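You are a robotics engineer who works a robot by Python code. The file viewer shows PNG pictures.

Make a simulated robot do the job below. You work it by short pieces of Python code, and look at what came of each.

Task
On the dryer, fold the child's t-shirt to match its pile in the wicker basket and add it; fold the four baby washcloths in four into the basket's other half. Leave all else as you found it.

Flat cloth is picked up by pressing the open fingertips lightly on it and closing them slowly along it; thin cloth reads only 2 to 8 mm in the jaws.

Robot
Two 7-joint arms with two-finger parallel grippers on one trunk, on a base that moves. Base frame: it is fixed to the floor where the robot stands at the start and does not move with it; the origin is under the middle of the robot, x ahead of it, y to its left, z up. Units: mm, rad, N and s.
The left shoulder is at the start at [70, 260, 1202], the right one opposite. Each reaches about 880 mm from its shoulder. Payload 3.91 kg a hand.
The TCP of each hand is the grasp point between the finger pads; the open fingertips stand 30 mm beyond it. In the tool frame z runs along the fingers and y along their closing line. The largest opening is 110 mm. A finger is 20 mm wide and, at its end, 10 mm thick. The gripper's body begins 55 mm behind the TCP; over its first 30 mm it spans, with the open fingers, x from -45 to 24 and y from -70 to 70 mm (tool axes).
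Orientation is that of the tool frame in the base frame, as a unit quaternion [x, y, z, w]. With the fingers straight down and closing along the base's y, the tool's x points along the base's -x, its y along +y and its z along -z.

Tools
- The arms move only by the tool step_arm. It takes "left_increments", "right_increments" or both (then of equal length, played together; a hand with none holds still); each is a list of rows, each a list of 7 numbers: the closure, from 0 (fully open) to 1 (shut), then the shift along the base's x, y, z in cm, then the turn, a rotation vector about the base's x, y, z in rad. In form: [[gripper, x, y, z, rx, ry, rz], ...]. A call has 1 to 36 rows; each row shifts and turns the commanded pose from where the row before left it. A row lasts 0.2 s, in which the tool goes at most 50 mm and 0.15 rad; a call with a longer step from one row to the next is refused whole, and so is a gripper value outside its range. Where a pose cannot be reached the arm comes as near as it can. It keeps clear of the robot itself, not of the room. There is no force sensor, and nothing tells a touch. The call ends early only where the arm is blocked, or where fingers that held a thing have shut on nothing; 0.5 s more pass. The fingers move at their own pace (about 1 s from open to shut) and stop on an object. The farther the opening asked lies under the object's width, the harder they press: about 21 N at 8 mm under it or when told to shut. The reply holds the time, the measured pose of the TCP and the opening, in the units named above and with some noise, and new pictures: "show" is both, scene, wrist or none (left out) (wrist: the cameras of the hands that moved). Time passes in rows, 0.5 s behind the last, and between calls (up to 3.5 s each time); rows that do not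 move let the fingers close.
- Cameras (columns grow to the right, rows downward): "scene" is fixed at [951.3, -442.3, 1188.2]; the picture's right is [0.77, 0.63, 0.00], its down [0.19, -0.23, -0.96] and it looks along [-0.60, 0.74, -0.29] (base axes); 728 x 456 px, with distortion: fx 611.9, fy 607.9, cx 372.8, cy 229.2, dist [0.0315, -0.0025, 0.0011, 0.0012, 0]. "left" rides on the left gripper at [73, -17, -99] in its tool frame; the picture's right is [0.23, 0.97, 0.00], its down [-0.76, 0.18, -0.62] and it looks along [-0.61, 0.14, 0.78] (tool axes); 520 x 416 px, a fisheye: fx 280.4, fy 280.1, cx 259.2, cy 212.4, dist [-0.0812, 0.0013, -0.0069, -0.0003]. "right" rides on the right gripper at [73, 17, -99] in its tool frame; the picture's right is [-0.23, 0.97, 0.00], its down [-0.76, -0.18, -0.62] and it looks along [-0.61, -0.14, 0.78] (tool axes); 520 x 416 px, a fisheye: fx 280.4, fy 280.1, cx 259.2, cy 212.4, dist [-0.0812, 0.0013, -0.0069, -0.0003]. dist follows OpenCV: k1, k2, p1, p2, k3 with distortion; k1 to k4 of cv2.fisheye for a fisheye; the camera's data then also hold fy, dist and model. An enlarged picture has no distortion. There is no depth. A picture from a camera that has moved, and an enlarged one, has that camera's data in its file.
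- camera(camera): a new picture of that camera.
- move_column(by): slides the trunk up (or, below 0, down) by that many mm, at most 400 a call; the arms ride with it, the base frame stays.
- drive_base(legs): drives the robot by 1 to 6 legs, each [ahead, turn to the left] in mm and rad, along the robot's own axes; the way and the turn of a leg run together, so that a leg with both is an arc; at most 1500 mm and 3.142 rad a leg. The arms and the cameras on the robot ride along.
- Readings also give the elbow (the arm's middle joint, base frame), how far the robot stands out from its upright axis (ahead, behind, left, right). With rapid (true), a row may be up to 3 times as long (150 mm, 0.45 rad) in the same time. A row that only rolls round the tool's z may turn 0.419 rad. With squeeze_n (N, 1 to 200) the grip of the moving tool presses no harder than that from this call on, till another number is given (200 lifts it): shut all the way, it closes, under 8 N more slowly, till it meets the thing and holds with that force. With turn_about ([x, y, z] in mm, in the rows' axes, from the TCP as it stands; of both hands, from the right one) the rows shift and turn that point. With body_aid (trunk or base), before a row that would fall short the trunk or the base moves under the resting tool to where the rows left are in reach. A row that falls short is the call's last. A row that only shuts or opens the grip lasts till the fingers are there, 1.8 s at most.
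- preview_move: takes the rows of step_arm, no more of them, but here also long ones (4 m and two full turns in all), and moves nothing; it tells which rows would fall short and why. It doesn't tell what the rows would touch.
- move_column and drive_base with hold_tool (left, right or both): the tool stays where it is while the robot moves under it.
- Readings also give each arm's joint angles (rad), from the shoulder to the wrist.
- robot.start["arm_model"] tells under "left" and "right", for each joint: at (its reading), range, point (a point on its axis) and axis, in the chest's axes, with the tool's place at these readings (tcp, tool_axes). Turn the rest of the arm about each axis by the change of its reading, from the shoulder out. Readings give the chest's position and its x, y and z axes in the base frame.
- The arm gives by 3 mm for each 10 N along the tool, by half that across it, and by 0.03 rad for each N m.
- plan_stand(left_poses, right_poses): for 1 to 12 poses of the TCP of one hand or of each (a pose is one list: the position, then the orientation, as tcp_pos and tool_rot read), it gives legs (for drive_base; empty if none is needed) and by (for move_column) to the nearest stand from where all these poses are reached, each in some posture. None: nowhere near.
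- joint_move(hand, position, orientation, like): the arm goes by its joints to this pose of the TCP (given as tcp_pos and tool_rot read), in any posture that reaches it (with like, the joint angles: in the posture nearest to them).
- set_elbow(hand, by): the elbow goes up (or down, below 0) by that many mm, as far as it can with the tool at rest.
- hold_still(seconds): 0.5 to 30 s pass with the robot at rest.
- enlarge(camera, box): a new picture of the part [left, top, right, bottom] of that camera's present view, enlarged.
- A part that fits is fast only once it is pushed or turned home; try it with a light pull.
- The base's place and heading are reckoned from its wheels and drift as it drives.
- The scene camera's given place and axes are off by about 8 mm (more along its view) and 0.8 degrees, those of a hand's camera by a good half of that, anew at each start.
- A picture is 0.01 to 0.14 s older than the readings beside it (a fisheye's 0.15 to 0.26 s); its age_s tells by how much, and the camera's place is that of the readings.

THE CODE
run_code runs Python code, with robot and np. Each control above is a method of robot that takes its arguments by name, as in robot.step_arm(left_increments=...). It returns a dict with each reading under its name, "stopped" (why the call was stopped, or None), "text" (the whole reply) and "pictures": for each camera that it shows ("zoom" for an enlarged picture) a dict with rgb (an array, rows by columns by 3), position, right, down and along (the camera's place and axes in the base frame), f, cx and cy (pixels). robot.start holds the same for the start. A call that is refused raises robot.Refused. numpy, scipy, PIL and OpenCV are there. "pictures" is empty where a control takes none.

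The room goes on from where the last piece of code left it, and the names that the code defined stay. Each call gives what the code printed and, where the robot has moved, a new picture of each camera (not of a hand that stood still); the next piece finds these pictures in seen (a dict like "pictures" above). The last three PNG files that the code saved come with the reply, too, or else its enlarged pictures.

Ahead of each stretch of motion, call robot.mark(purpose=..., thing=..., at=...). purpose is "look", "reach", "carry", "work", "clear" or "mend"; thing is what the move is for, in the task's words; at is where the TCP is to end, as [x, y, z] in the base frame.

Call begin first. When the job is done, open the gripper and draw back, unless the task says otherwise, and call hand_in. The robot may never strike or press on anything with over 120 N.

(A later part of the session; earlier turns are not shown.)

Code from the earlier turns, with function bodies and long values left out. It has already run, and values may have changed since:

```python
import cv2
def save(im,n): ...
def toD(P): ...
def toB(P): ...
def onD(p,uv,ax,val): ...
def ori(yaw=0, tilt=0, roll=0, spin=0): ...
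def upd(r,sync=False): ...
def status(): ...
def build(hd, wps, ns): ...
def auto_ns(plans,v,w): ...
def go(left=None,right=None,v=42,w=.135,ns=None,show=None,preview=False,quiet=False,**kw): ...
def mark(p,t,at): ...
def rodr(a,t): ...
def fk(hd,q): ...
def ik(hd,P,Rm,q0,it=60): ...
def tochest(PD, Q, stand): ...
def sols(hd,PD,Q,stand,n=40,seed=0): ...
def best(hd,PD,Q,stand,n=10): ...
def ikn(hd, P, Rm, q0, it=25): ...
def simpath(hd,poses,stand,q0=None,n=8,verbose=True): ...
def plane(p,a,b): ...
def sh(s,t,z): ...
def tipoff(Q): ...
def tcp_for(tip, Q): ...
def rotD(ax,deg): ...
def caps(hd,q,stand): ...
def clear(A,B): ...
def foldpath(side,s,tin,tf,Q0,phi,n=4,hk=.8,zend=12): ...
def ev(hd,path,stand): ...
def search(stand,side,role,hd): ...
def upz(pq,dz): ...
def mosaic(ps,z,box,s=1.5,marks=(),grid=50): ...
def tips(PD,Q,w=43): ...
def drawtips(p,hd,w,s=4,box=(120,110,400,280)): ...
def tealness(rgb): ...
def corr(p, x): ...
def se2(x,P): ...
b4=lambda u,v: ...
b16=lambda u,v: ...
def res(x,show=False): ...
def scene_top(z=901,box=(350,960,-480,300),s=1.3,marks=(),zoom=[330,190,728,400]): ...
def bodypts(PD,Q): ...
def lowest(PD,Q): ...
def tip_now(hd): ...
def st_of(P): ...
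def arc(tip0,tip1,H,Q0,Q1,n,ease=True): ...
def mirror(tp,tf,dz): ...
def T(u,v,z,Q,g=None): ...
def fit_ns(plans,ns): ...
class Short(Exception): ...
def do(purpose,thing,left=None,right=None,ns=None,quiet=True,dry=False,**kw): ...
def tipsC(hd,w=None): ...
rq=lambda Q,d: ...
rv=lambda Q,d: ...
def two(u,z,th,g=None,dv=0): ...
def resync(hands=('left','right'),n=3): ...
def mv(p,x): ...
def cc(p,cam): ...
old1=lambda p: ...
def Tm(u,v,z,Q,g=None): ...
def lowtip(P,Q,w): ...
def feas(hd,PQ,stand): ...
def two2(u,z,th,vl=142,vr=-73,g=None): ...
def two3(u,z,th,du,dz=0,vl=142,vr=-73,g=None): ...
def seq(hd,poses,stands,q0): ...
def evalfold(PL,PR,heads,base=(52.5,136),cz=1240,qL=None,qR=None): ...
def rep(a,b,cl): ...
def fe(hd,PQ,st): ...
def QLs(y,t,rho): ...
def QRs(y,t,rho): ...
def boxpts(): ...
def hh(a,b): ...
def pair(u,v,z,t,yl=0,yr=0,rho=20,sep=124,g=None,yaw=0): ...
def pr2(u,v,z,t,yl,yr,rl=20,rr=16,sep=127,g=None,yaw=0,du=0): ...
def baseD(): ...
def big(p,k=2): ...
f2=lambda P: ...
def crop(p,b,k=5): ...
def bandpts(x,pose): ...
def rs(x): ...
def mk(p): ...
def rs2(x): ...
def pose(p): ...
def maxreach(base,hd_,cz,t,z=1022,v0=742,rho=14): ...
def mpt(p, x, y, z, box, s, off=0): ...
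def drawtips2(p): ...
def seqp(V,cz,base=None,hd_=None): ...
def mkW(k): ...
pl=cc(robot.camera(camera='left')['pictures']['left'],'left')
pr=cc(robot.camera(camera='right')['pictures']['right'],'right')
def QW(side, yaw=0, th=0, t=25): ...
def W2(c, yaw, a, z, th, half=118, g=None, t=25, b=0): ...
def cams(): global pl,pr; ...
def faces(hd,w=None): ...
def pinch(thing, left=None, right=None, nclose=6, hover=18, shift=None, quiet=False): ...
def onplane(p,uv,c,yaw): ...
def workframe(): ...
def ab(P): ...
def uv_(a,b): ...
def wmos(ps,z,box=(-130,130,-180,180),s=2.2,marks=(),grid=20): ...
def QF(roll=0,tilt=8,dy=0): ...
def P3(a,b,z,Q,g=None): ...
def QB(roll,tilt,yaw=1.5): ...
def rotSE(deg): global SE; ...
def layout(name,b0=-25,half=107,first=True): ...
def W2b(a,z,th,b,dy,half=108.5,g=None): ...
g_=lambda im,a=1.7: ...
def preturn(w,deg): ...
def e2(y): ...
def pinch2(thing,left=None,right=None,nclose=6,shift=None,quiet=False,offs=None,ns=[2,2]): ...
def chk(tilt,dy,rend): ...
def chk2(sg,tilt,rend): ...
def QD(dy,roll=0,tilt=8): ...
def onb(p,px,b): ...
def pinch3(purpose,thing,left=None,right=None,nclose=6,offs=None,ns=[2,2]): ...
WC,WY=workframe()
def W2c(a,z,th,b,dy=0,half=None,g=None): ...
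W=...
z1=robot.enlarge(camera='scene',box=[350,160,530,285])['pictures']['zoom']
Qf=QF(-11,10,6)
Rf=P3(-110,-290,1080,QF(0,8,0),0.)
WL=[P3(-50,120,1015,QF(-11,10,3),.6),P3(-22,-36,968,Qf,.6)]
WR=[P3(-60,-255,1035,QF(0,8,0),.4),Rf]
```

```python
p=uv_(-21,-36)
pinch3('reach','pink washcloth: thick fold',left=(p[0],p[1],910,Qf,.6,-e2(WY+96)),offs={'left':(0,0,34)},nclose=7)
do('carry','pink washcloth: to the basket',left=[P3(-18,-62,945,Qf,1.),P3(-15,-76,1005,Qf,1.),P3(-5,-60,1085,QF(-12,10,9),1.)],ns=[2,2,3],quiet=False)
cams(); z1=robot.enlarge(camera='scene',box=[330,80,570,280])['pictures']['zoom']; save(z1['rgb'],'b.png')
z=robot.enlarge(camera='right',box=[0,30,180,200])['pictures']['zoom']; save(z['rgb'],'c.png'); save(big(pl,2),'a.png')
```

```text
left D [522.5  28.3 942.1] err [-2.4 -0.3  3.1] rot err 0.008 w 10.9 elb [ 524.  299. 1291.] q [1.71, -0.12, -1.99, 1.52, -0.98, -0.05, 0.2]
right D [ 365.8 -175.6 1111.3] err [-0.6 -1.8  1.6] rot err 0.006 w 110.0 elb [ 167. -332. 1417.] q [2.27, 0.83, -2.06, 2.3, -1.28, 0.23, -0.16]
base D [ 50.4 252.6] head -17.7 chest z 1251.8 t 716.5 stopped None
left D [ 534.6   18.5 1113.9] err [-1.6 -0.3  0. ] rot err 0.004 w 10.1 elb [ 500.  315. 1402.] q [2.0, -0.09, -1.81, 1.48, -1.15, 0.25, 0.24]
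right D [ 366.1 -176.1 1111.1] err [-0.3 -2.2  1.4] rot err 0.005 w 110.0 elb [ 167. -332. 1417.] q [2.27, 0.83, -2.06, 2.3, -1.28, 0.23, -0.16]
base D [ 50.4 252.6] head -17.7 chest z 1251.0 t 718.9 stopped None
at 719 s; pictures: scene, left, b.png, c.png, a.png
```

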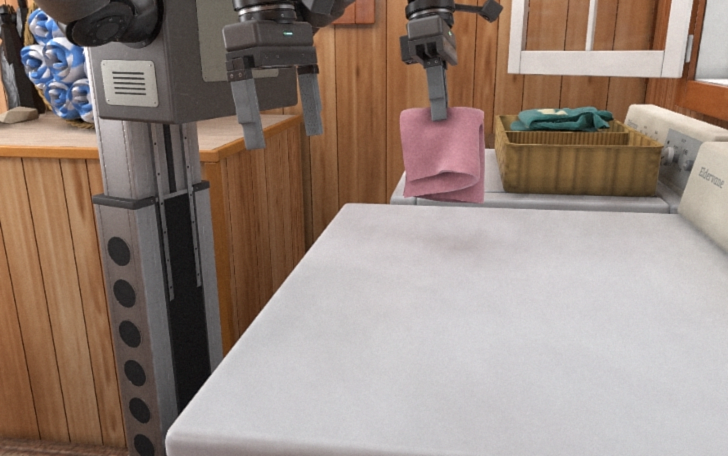

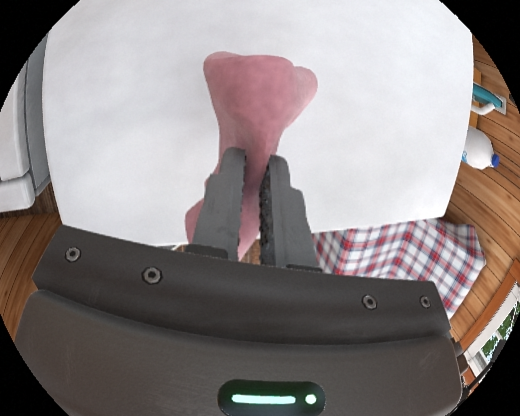

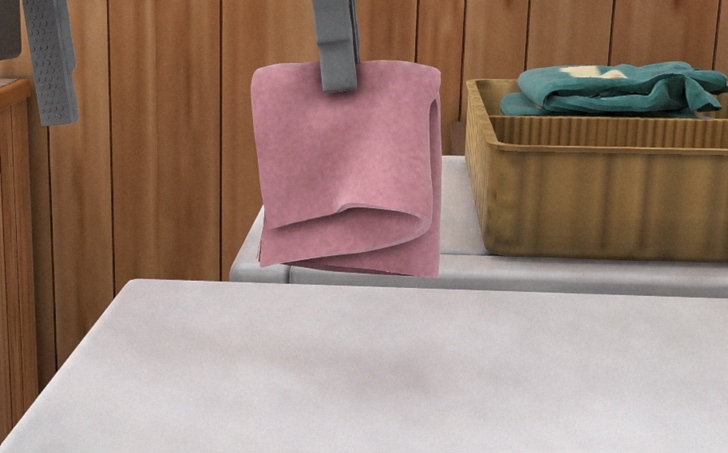

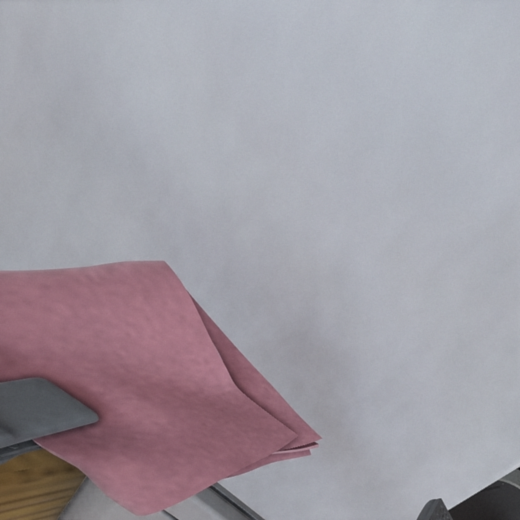

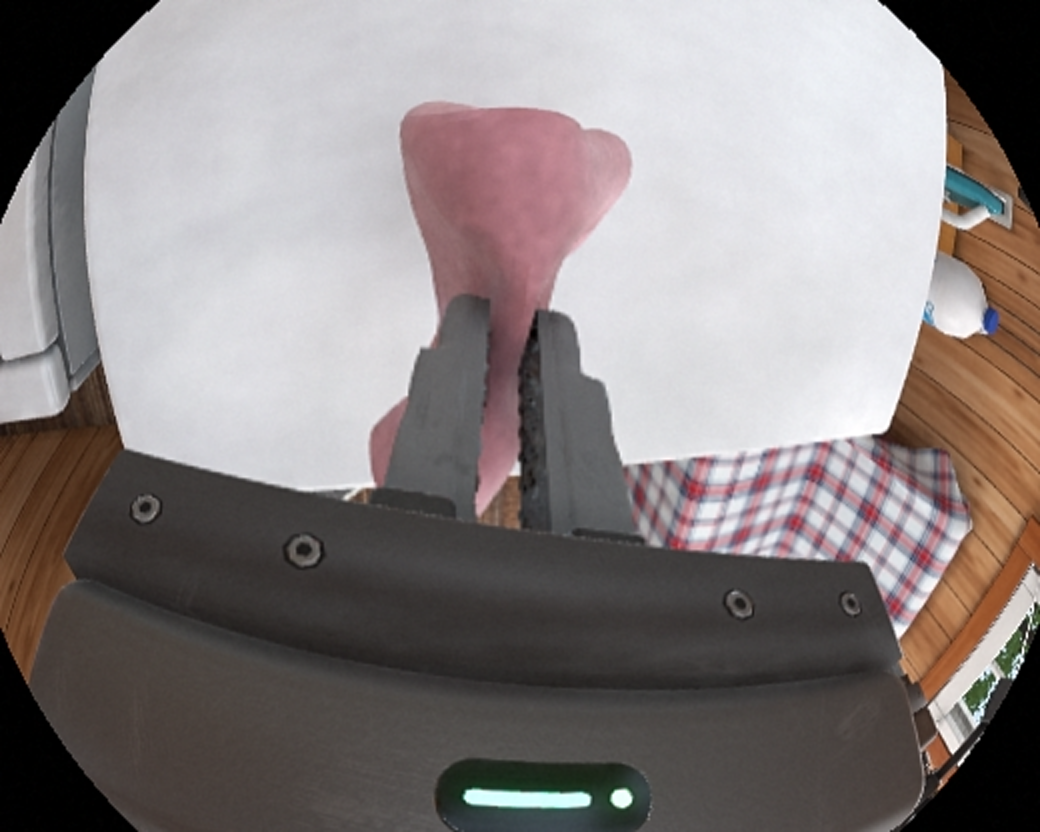

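```python
W=[Tm(600,160,1150,QB(-13,10,-5),1.),Tm(700,345,1160,QB(-14,10,-1),1.),Tm(728,402,1135,QB(-15,10,0),1.),Tm(728,406,1082,QB(-16,10,0),1.)]
do('carry',"pink washcloth: into the basket's empty half",left=W,ns=[4,5,3,2],quiet=False)
cams(); save(g_(big(pl,2),1.3),'a.png'); z1=robot.enlarge(camera='scene',box=[470,40,700,220])['pictures']['zoom']; save(z1['rgb'],'b.png')
save(g_(mosaic([pl],935,(640,900,340,620),2.2,marks=faces('left',10)),1.3),'c.png')
```

```text
left D [ 720.8  413.8 1109.4] err [-2.  -0.3 -1. ] rot err 0.002 w 10.1 elb [ 506.  656. 1375.] q [2.09, 0.83, -2.07, 1.64, -1.11, 0.3, -0.39]
right D [ 366.7 -175.7 1111.1] err [ 0.3 -1.9  1.4] rot err 0.005 w 110.0 elb [ 167. -332. 1416.] q [2.27, 0.83, -2.06, 2.3, -1.28, 0.23, -0.16]
base D [ 50.5 252.5] head -17.7 chest z 1250.7 t 722.8 stopped None
at 723 s; pictures: scene, left, a.png, b.png, c.png
```

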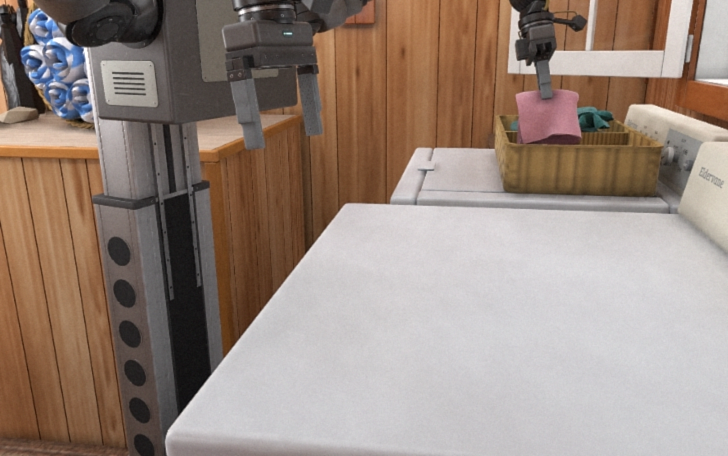

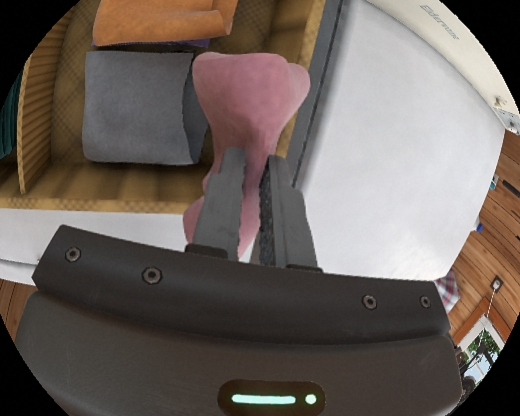

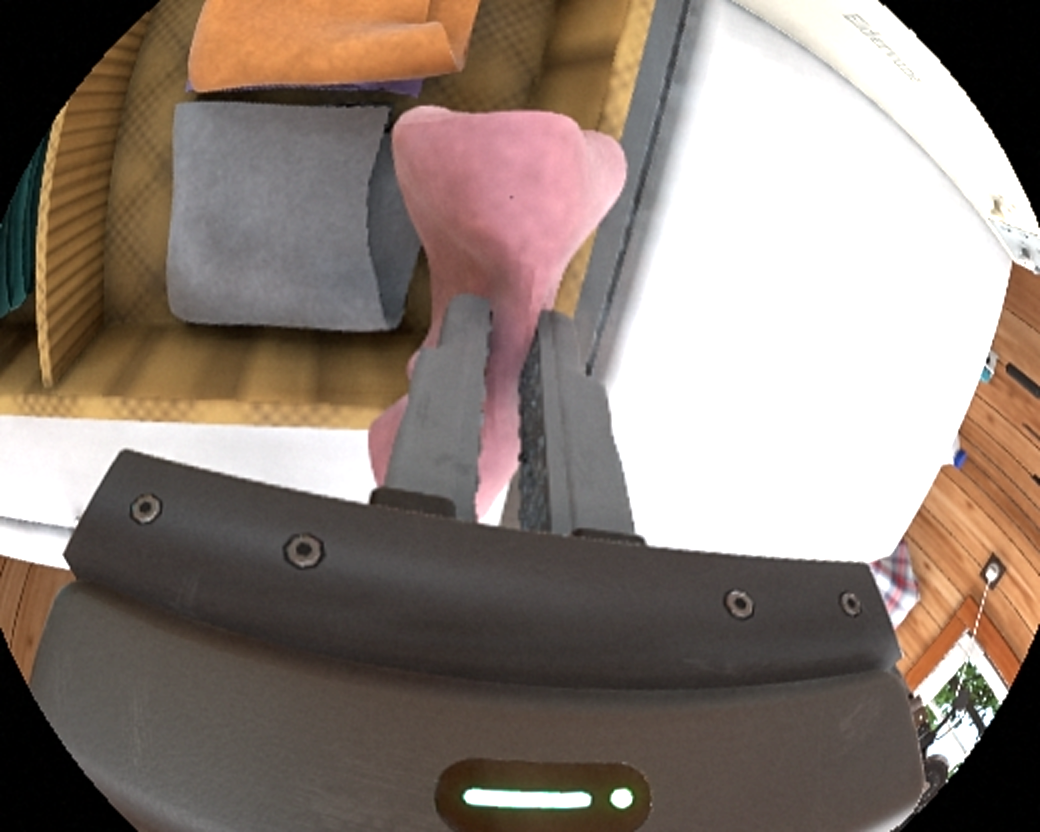

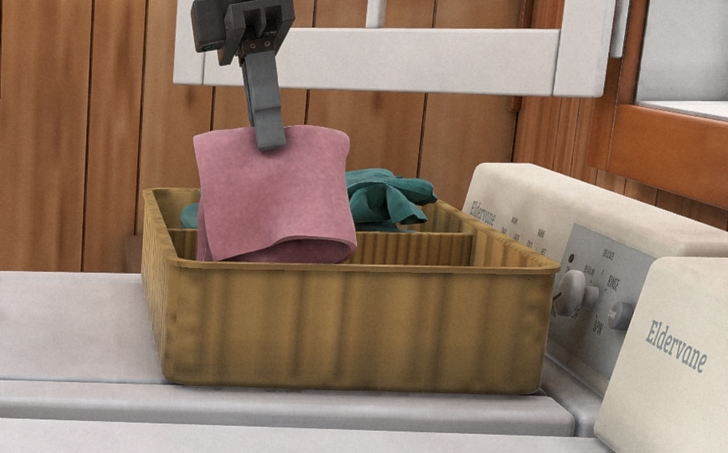

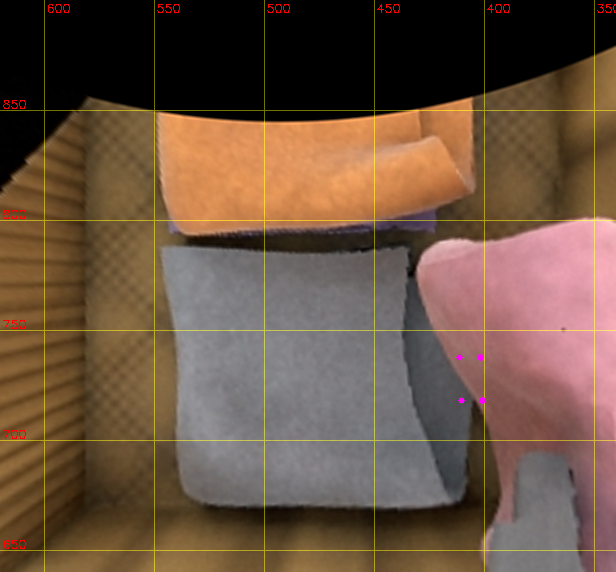

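```python
W=[Tm(729,418,1052,QB(-17,10,0)),Tm(729,446,1030,QB(-18,10,0)),Tm(729,481,1005,QB(-16,10,0)),Tm(729,505,981,QB(-11,10,0))]
do('carry',"pink washcloth: lay it on the grey one",left=W,ns=[2,2,2,2],quiet=False)
cams(); save(g_(big(pl,2),1.3),'a.png'); z1=robot.enlarge(camera='scene',box=[470,40,700,220])['pictures']['zoom']; save(z1['rgb'],'b.png')
save(g_(mosaic([pl],950,(640,860,340,620),2.4,marks=faces('left',10)),1.3),'c.png')
```

```text
left D [ 721.6  510.2 1010.2] err [-2.2 -0.5  0.2] rot err 0.002 w 10.1 elb [ 493.  702. 1321.] q [1.96, 0.99, -2.15, 1.62, -1.04, 0.17, -0.61]
right D [ 366.2 -175.8 1111.1] err [-0.1 -2.   1.4] rot err 0.005 w 110.0 elb [ 167. -332. 1416.] q [2.27, 0.83, -2.06, 2.3, -1.28, 0.23, -0.16]
base D [ 50.4 252.6] head -17.7 chest z 1250.6 t 725.9 stopped None
at 726 s; pictures: scene, left, a.png, b.png, c.png
```

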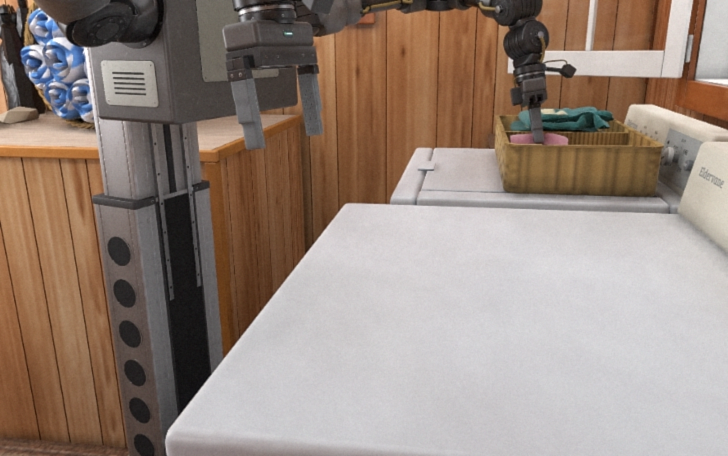

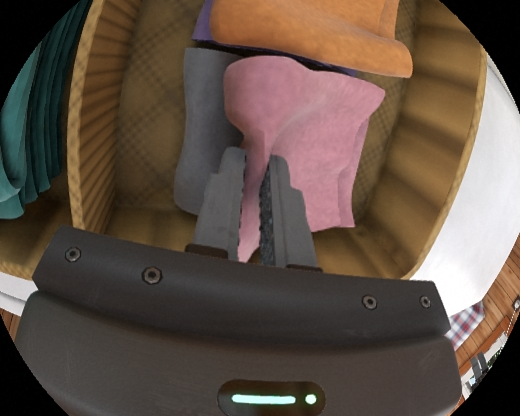

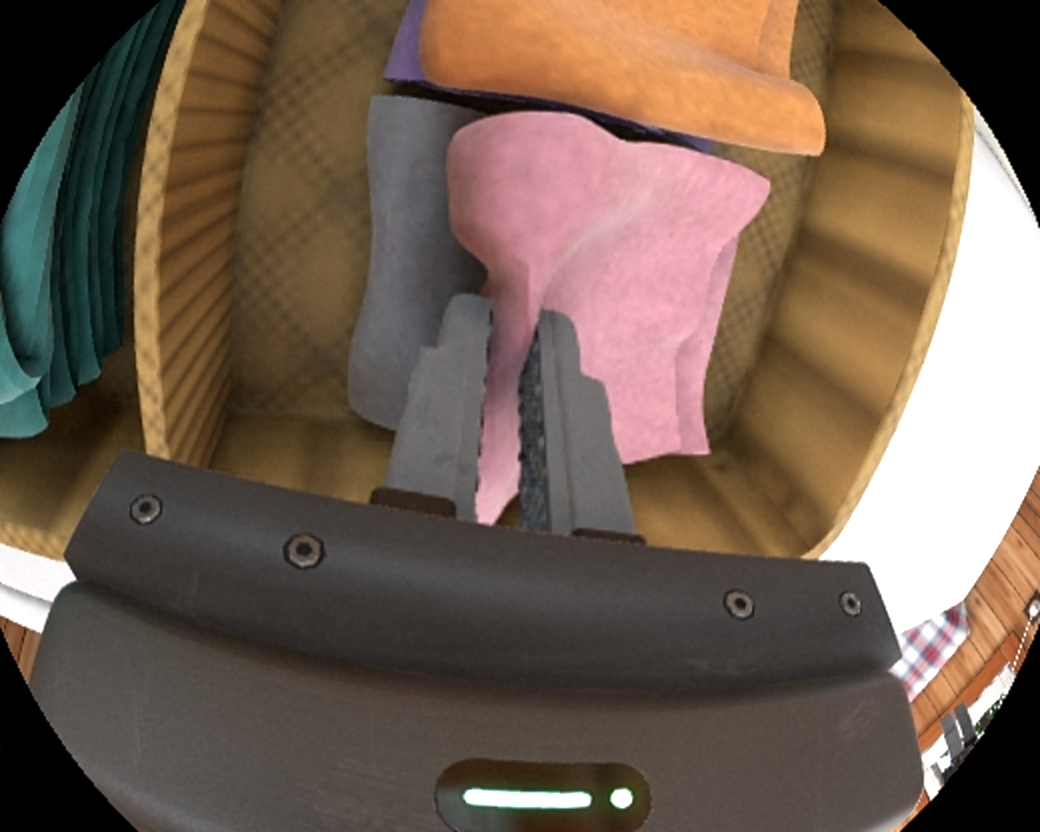

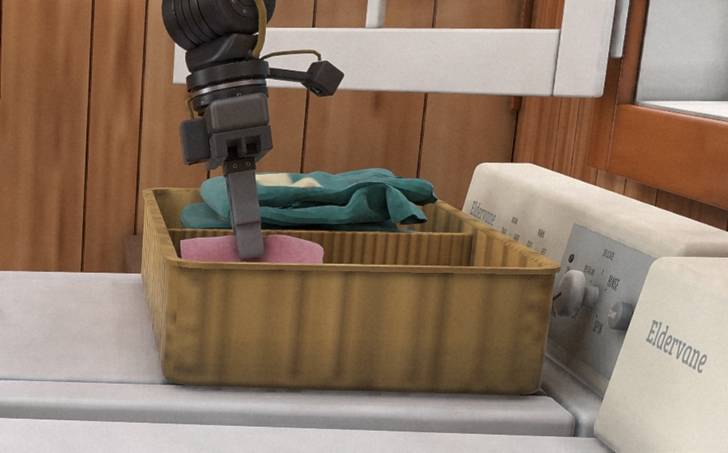

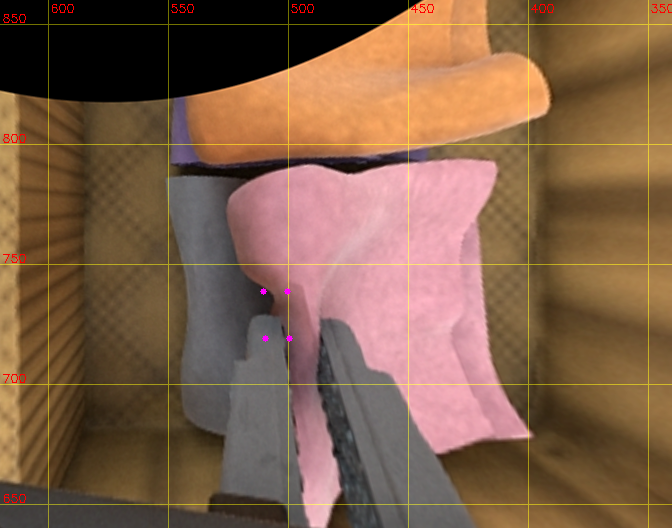

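```python
do('carry',"pink washcloth: lay it on the grey one",left=[Tm(731,519,961,QB(-7,10,0),1.)],ns=[2])
W=[Tm(731,531,961,QB(-6,10,0),.68),Tm(732,538,998,QB(-5,10,0),.64),Tm(745,545,1075,QB(0,16,0),.3),Tm(745,545,1140,QB(2,24,0),0.)]
do('clear',"pink washcloth",left=W,ns=[3,2,3,2],quiet=False)
cams(); save(g_(big(pl,2),1.2),'a.png'); z1=robot.enlarge(camera='scene',box=[470,70,700,220])['pictures']['zoom']; save(z1['rgb'],'b.png')
save(np.hstack([g_(mosaic([pl],960,(630,960,340,620),2.2),1.2),g_(mosaic([pl],1025,(630,960,590,870),2.2),1.2)]),'c.png')
```

```text
left D [ 731.5  543.6 1167.2] err [-1.3 -0.5 -0.2] rot err 0.006 w 110.0 elb [ 460.  704. 1403.] q [2.33, 0.95, -2.18, 1.72, -1.34, 0.04, -0.58]
right D [ 366.9 -175.9 1110.8] err [ 0.5 -2.   1.1] rot err 0.005 w 110.0 elb [ 167. -332. 1417.] q [2.27, 0.83, -2.06, 2.3, -1.28, 0.23, -0.16]
base D [ 50.4 252.6] head -17.7 chest z 1251.6 t 729.5 stopped None
at 729 s; pictures: scene, left, a.png, b.png, c.png
```

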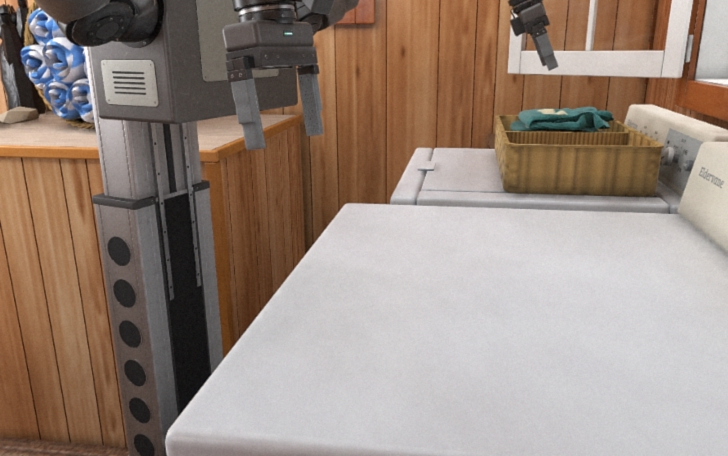

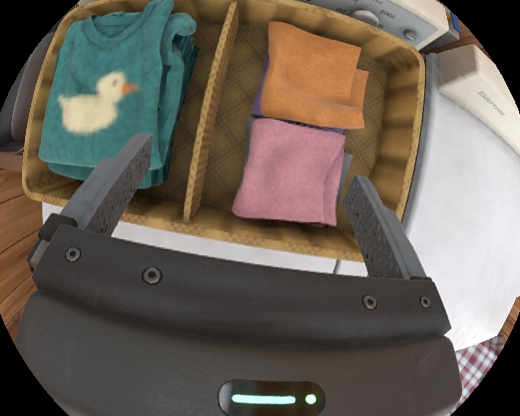

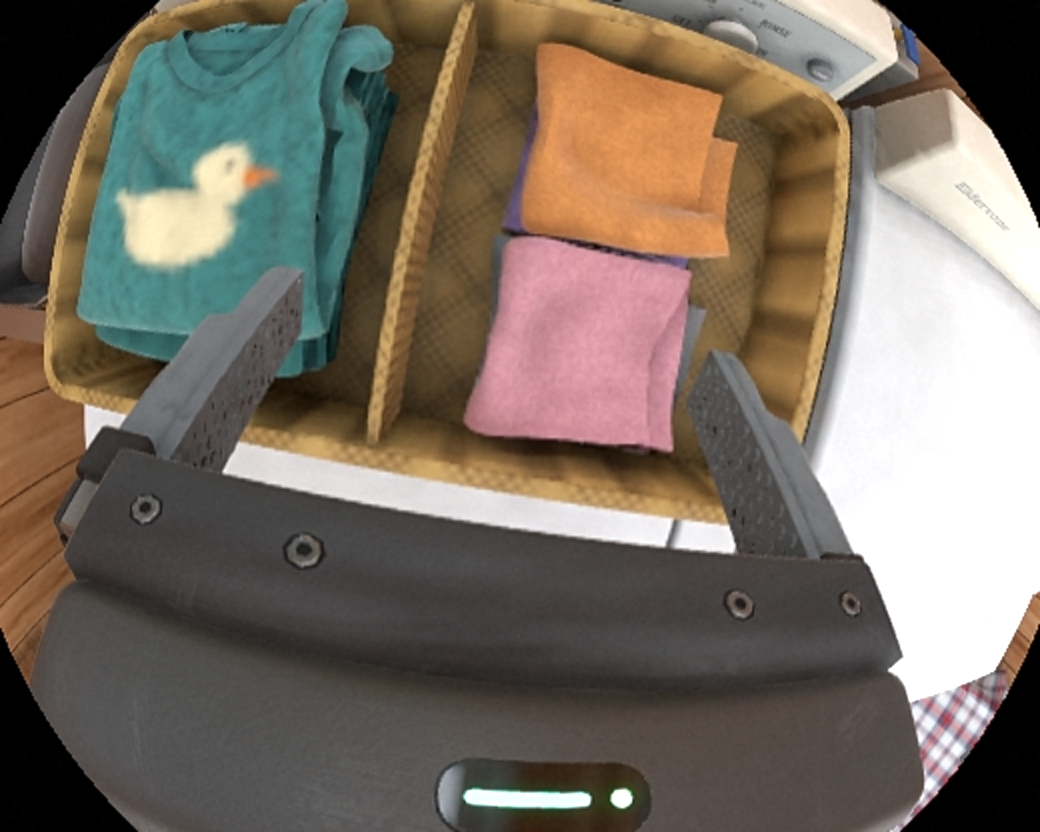

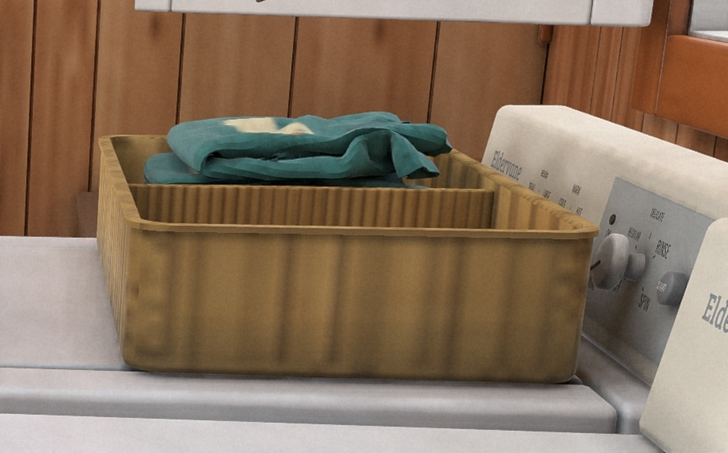

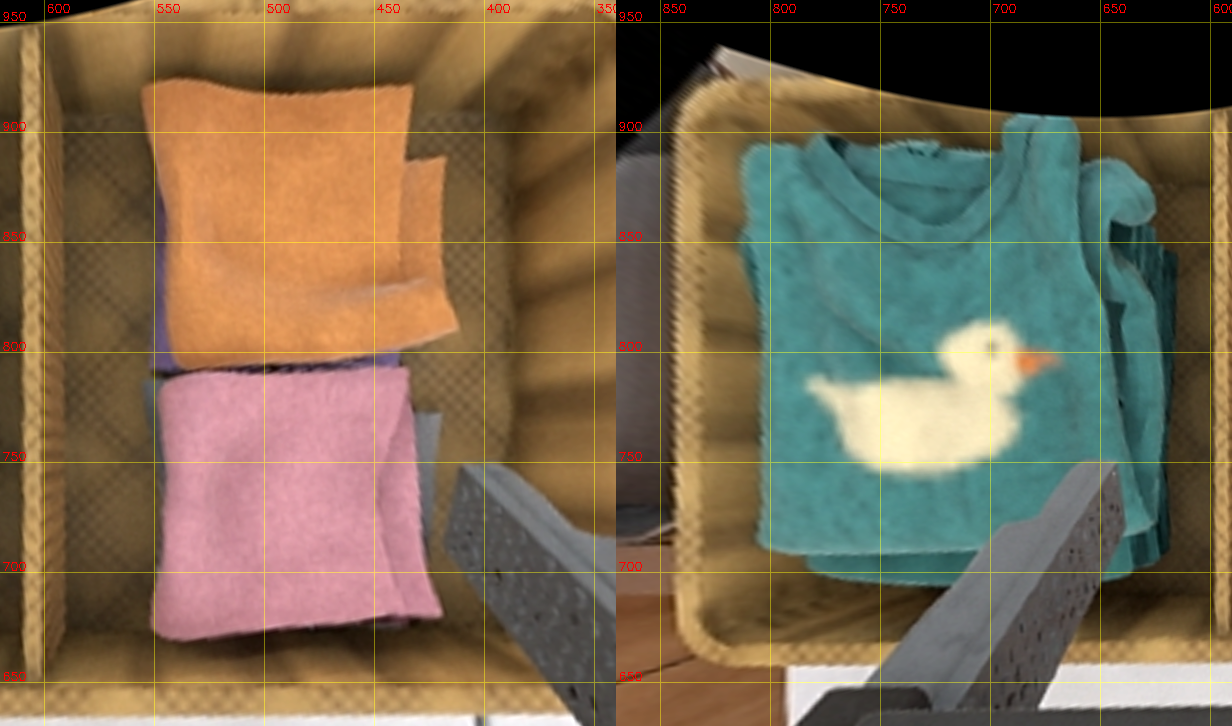

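```python
do('clear','basket',left=[Tm(640,480,1150,QB(1,18,-8),0.),Tm(520,390,1130,QB(0,10,-15),0.)],ns=[3,4],quiet=False)
robot.hold_still(seconds=1.0)
s0=robot.start['pictures']['scene']['rgb']; s1=robot.camera(camera='scene')['pictures']['scene']['rgb']
save(np.vstack([cv2.resize(s0,None,fx=1.4,fy=1.4,interpolation=cv2.INTER_CUBIC),cv2.resize(s1,None,fx=1.4,fy=1.4,interpolation=cv2.INTER_CUBIC)]),'a.png')
cr=lambda s: cv2.resize(s[90:230,380:728],None,fx=3,fy=3,interpolation=cv2.INTER_CUBIC)
save(np.vstack([cr(s0),cr(s1)]),'b.png')
```

```text
left D [ 513.5  390.5 1159.5] err [-1.5 -0.8 -0. ] rot err 0.006 w 110.0 elb [ 453.  636. 1480.] q [2.47, 0.71, -2.09, 2.42, -1.18, 0.34, 0.1]
right D [ 366.4 -176.5 1110.8] err [ 0.  -2.6  1.1] rot err 0.004 w 110.0 elb [ 167. -332. 1417.] q [2.27, 0.83, -2.06, 2.3, -1.28, 0.23, -0.16]
base D [ 50.4 252.6] head -17.7 chest z 1251.9 t 731.3 stopped None
at 732 s; pictures: scene, left, a.png, b.png
```

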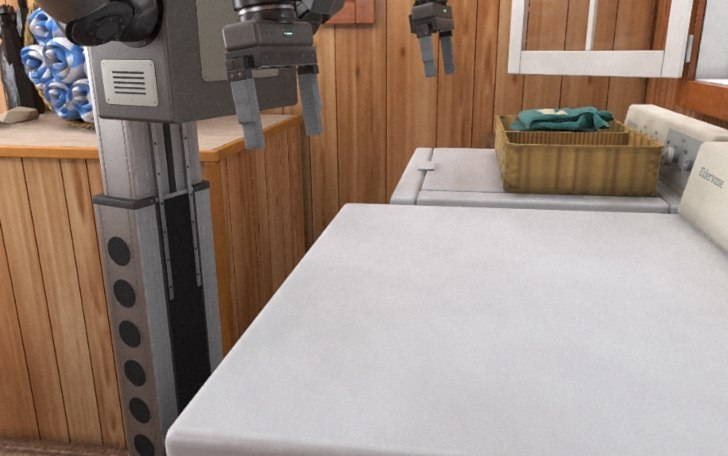

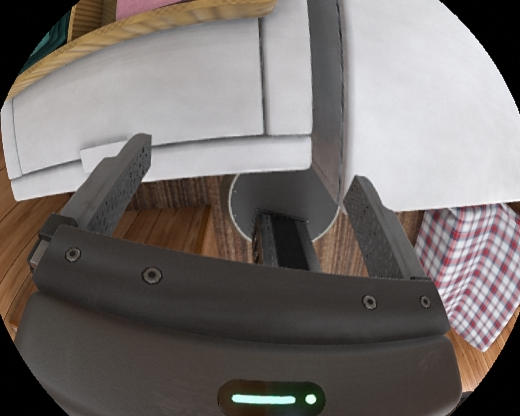

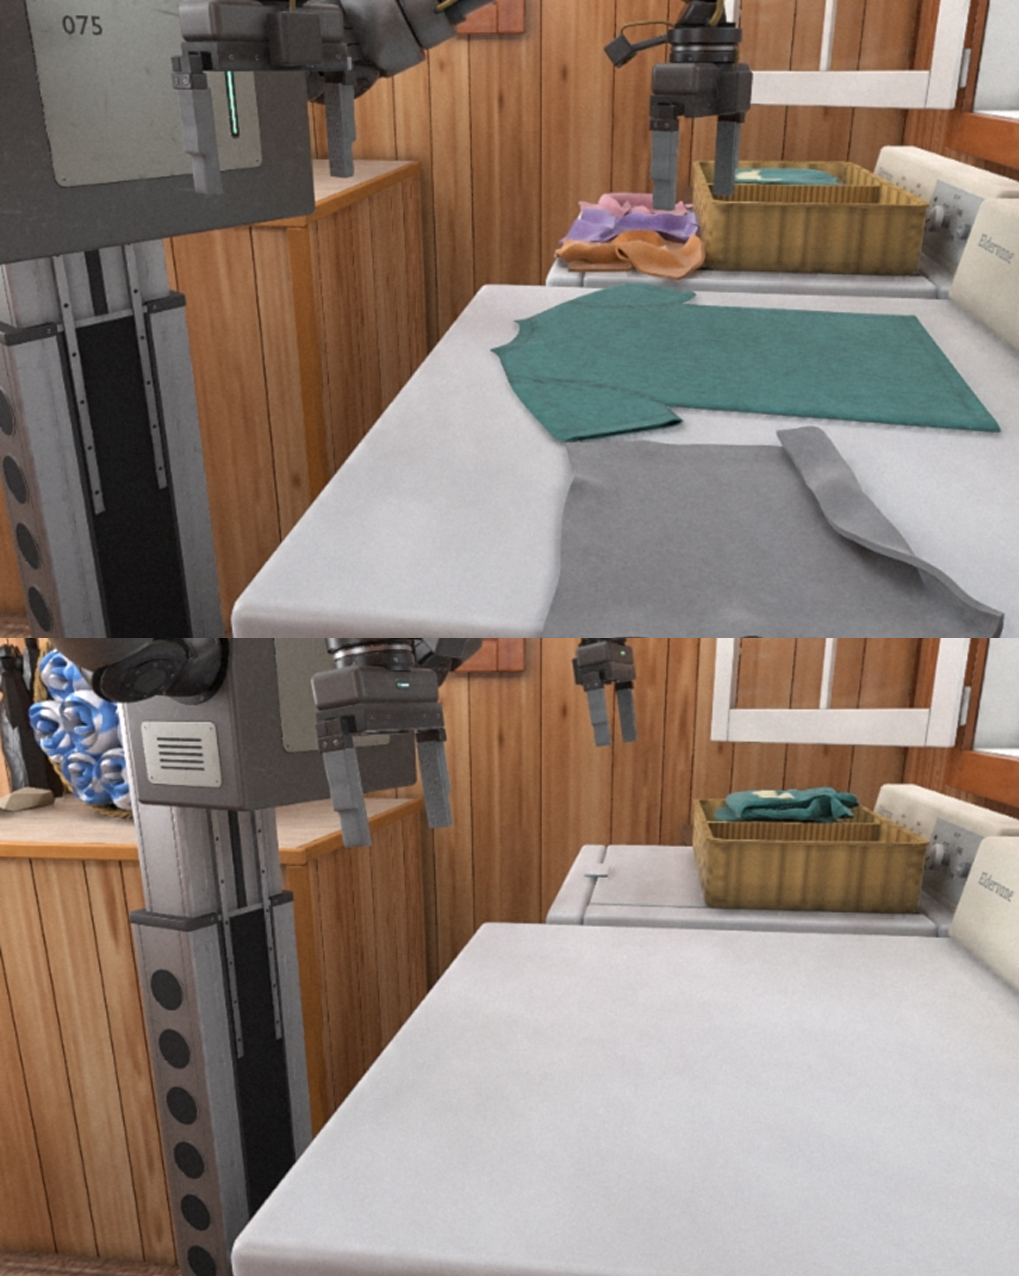

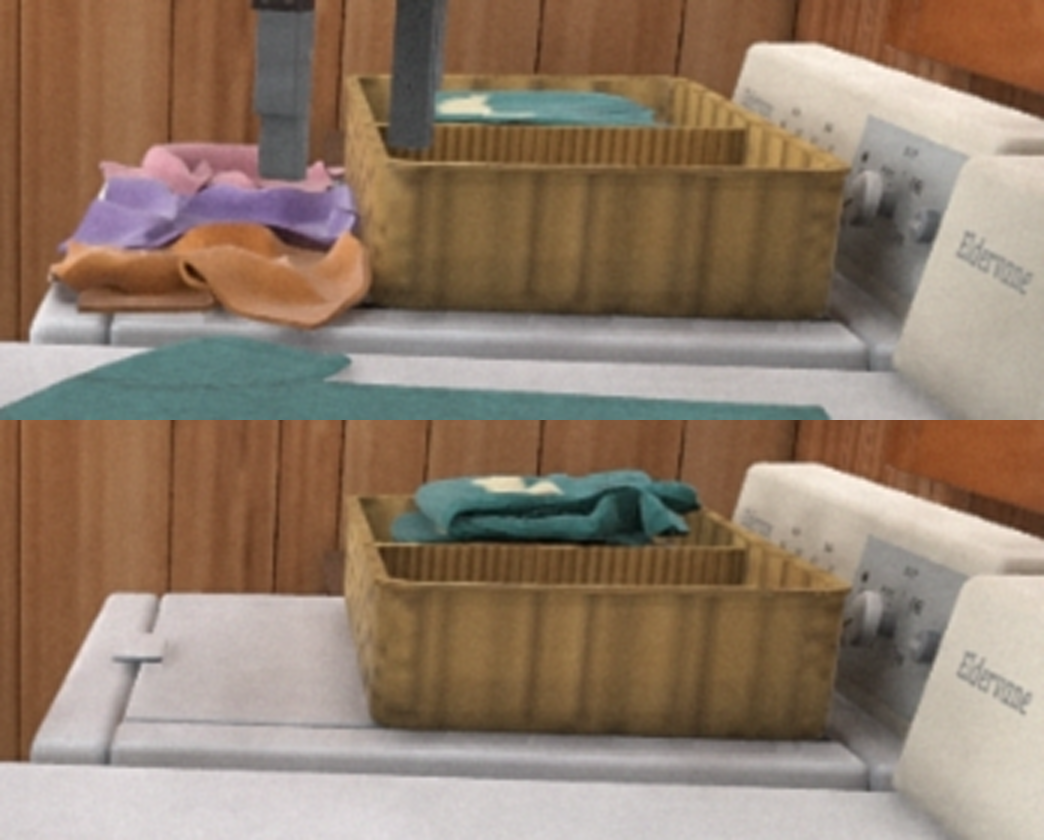

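Request:
hand_in()

```text
Handed in.
```

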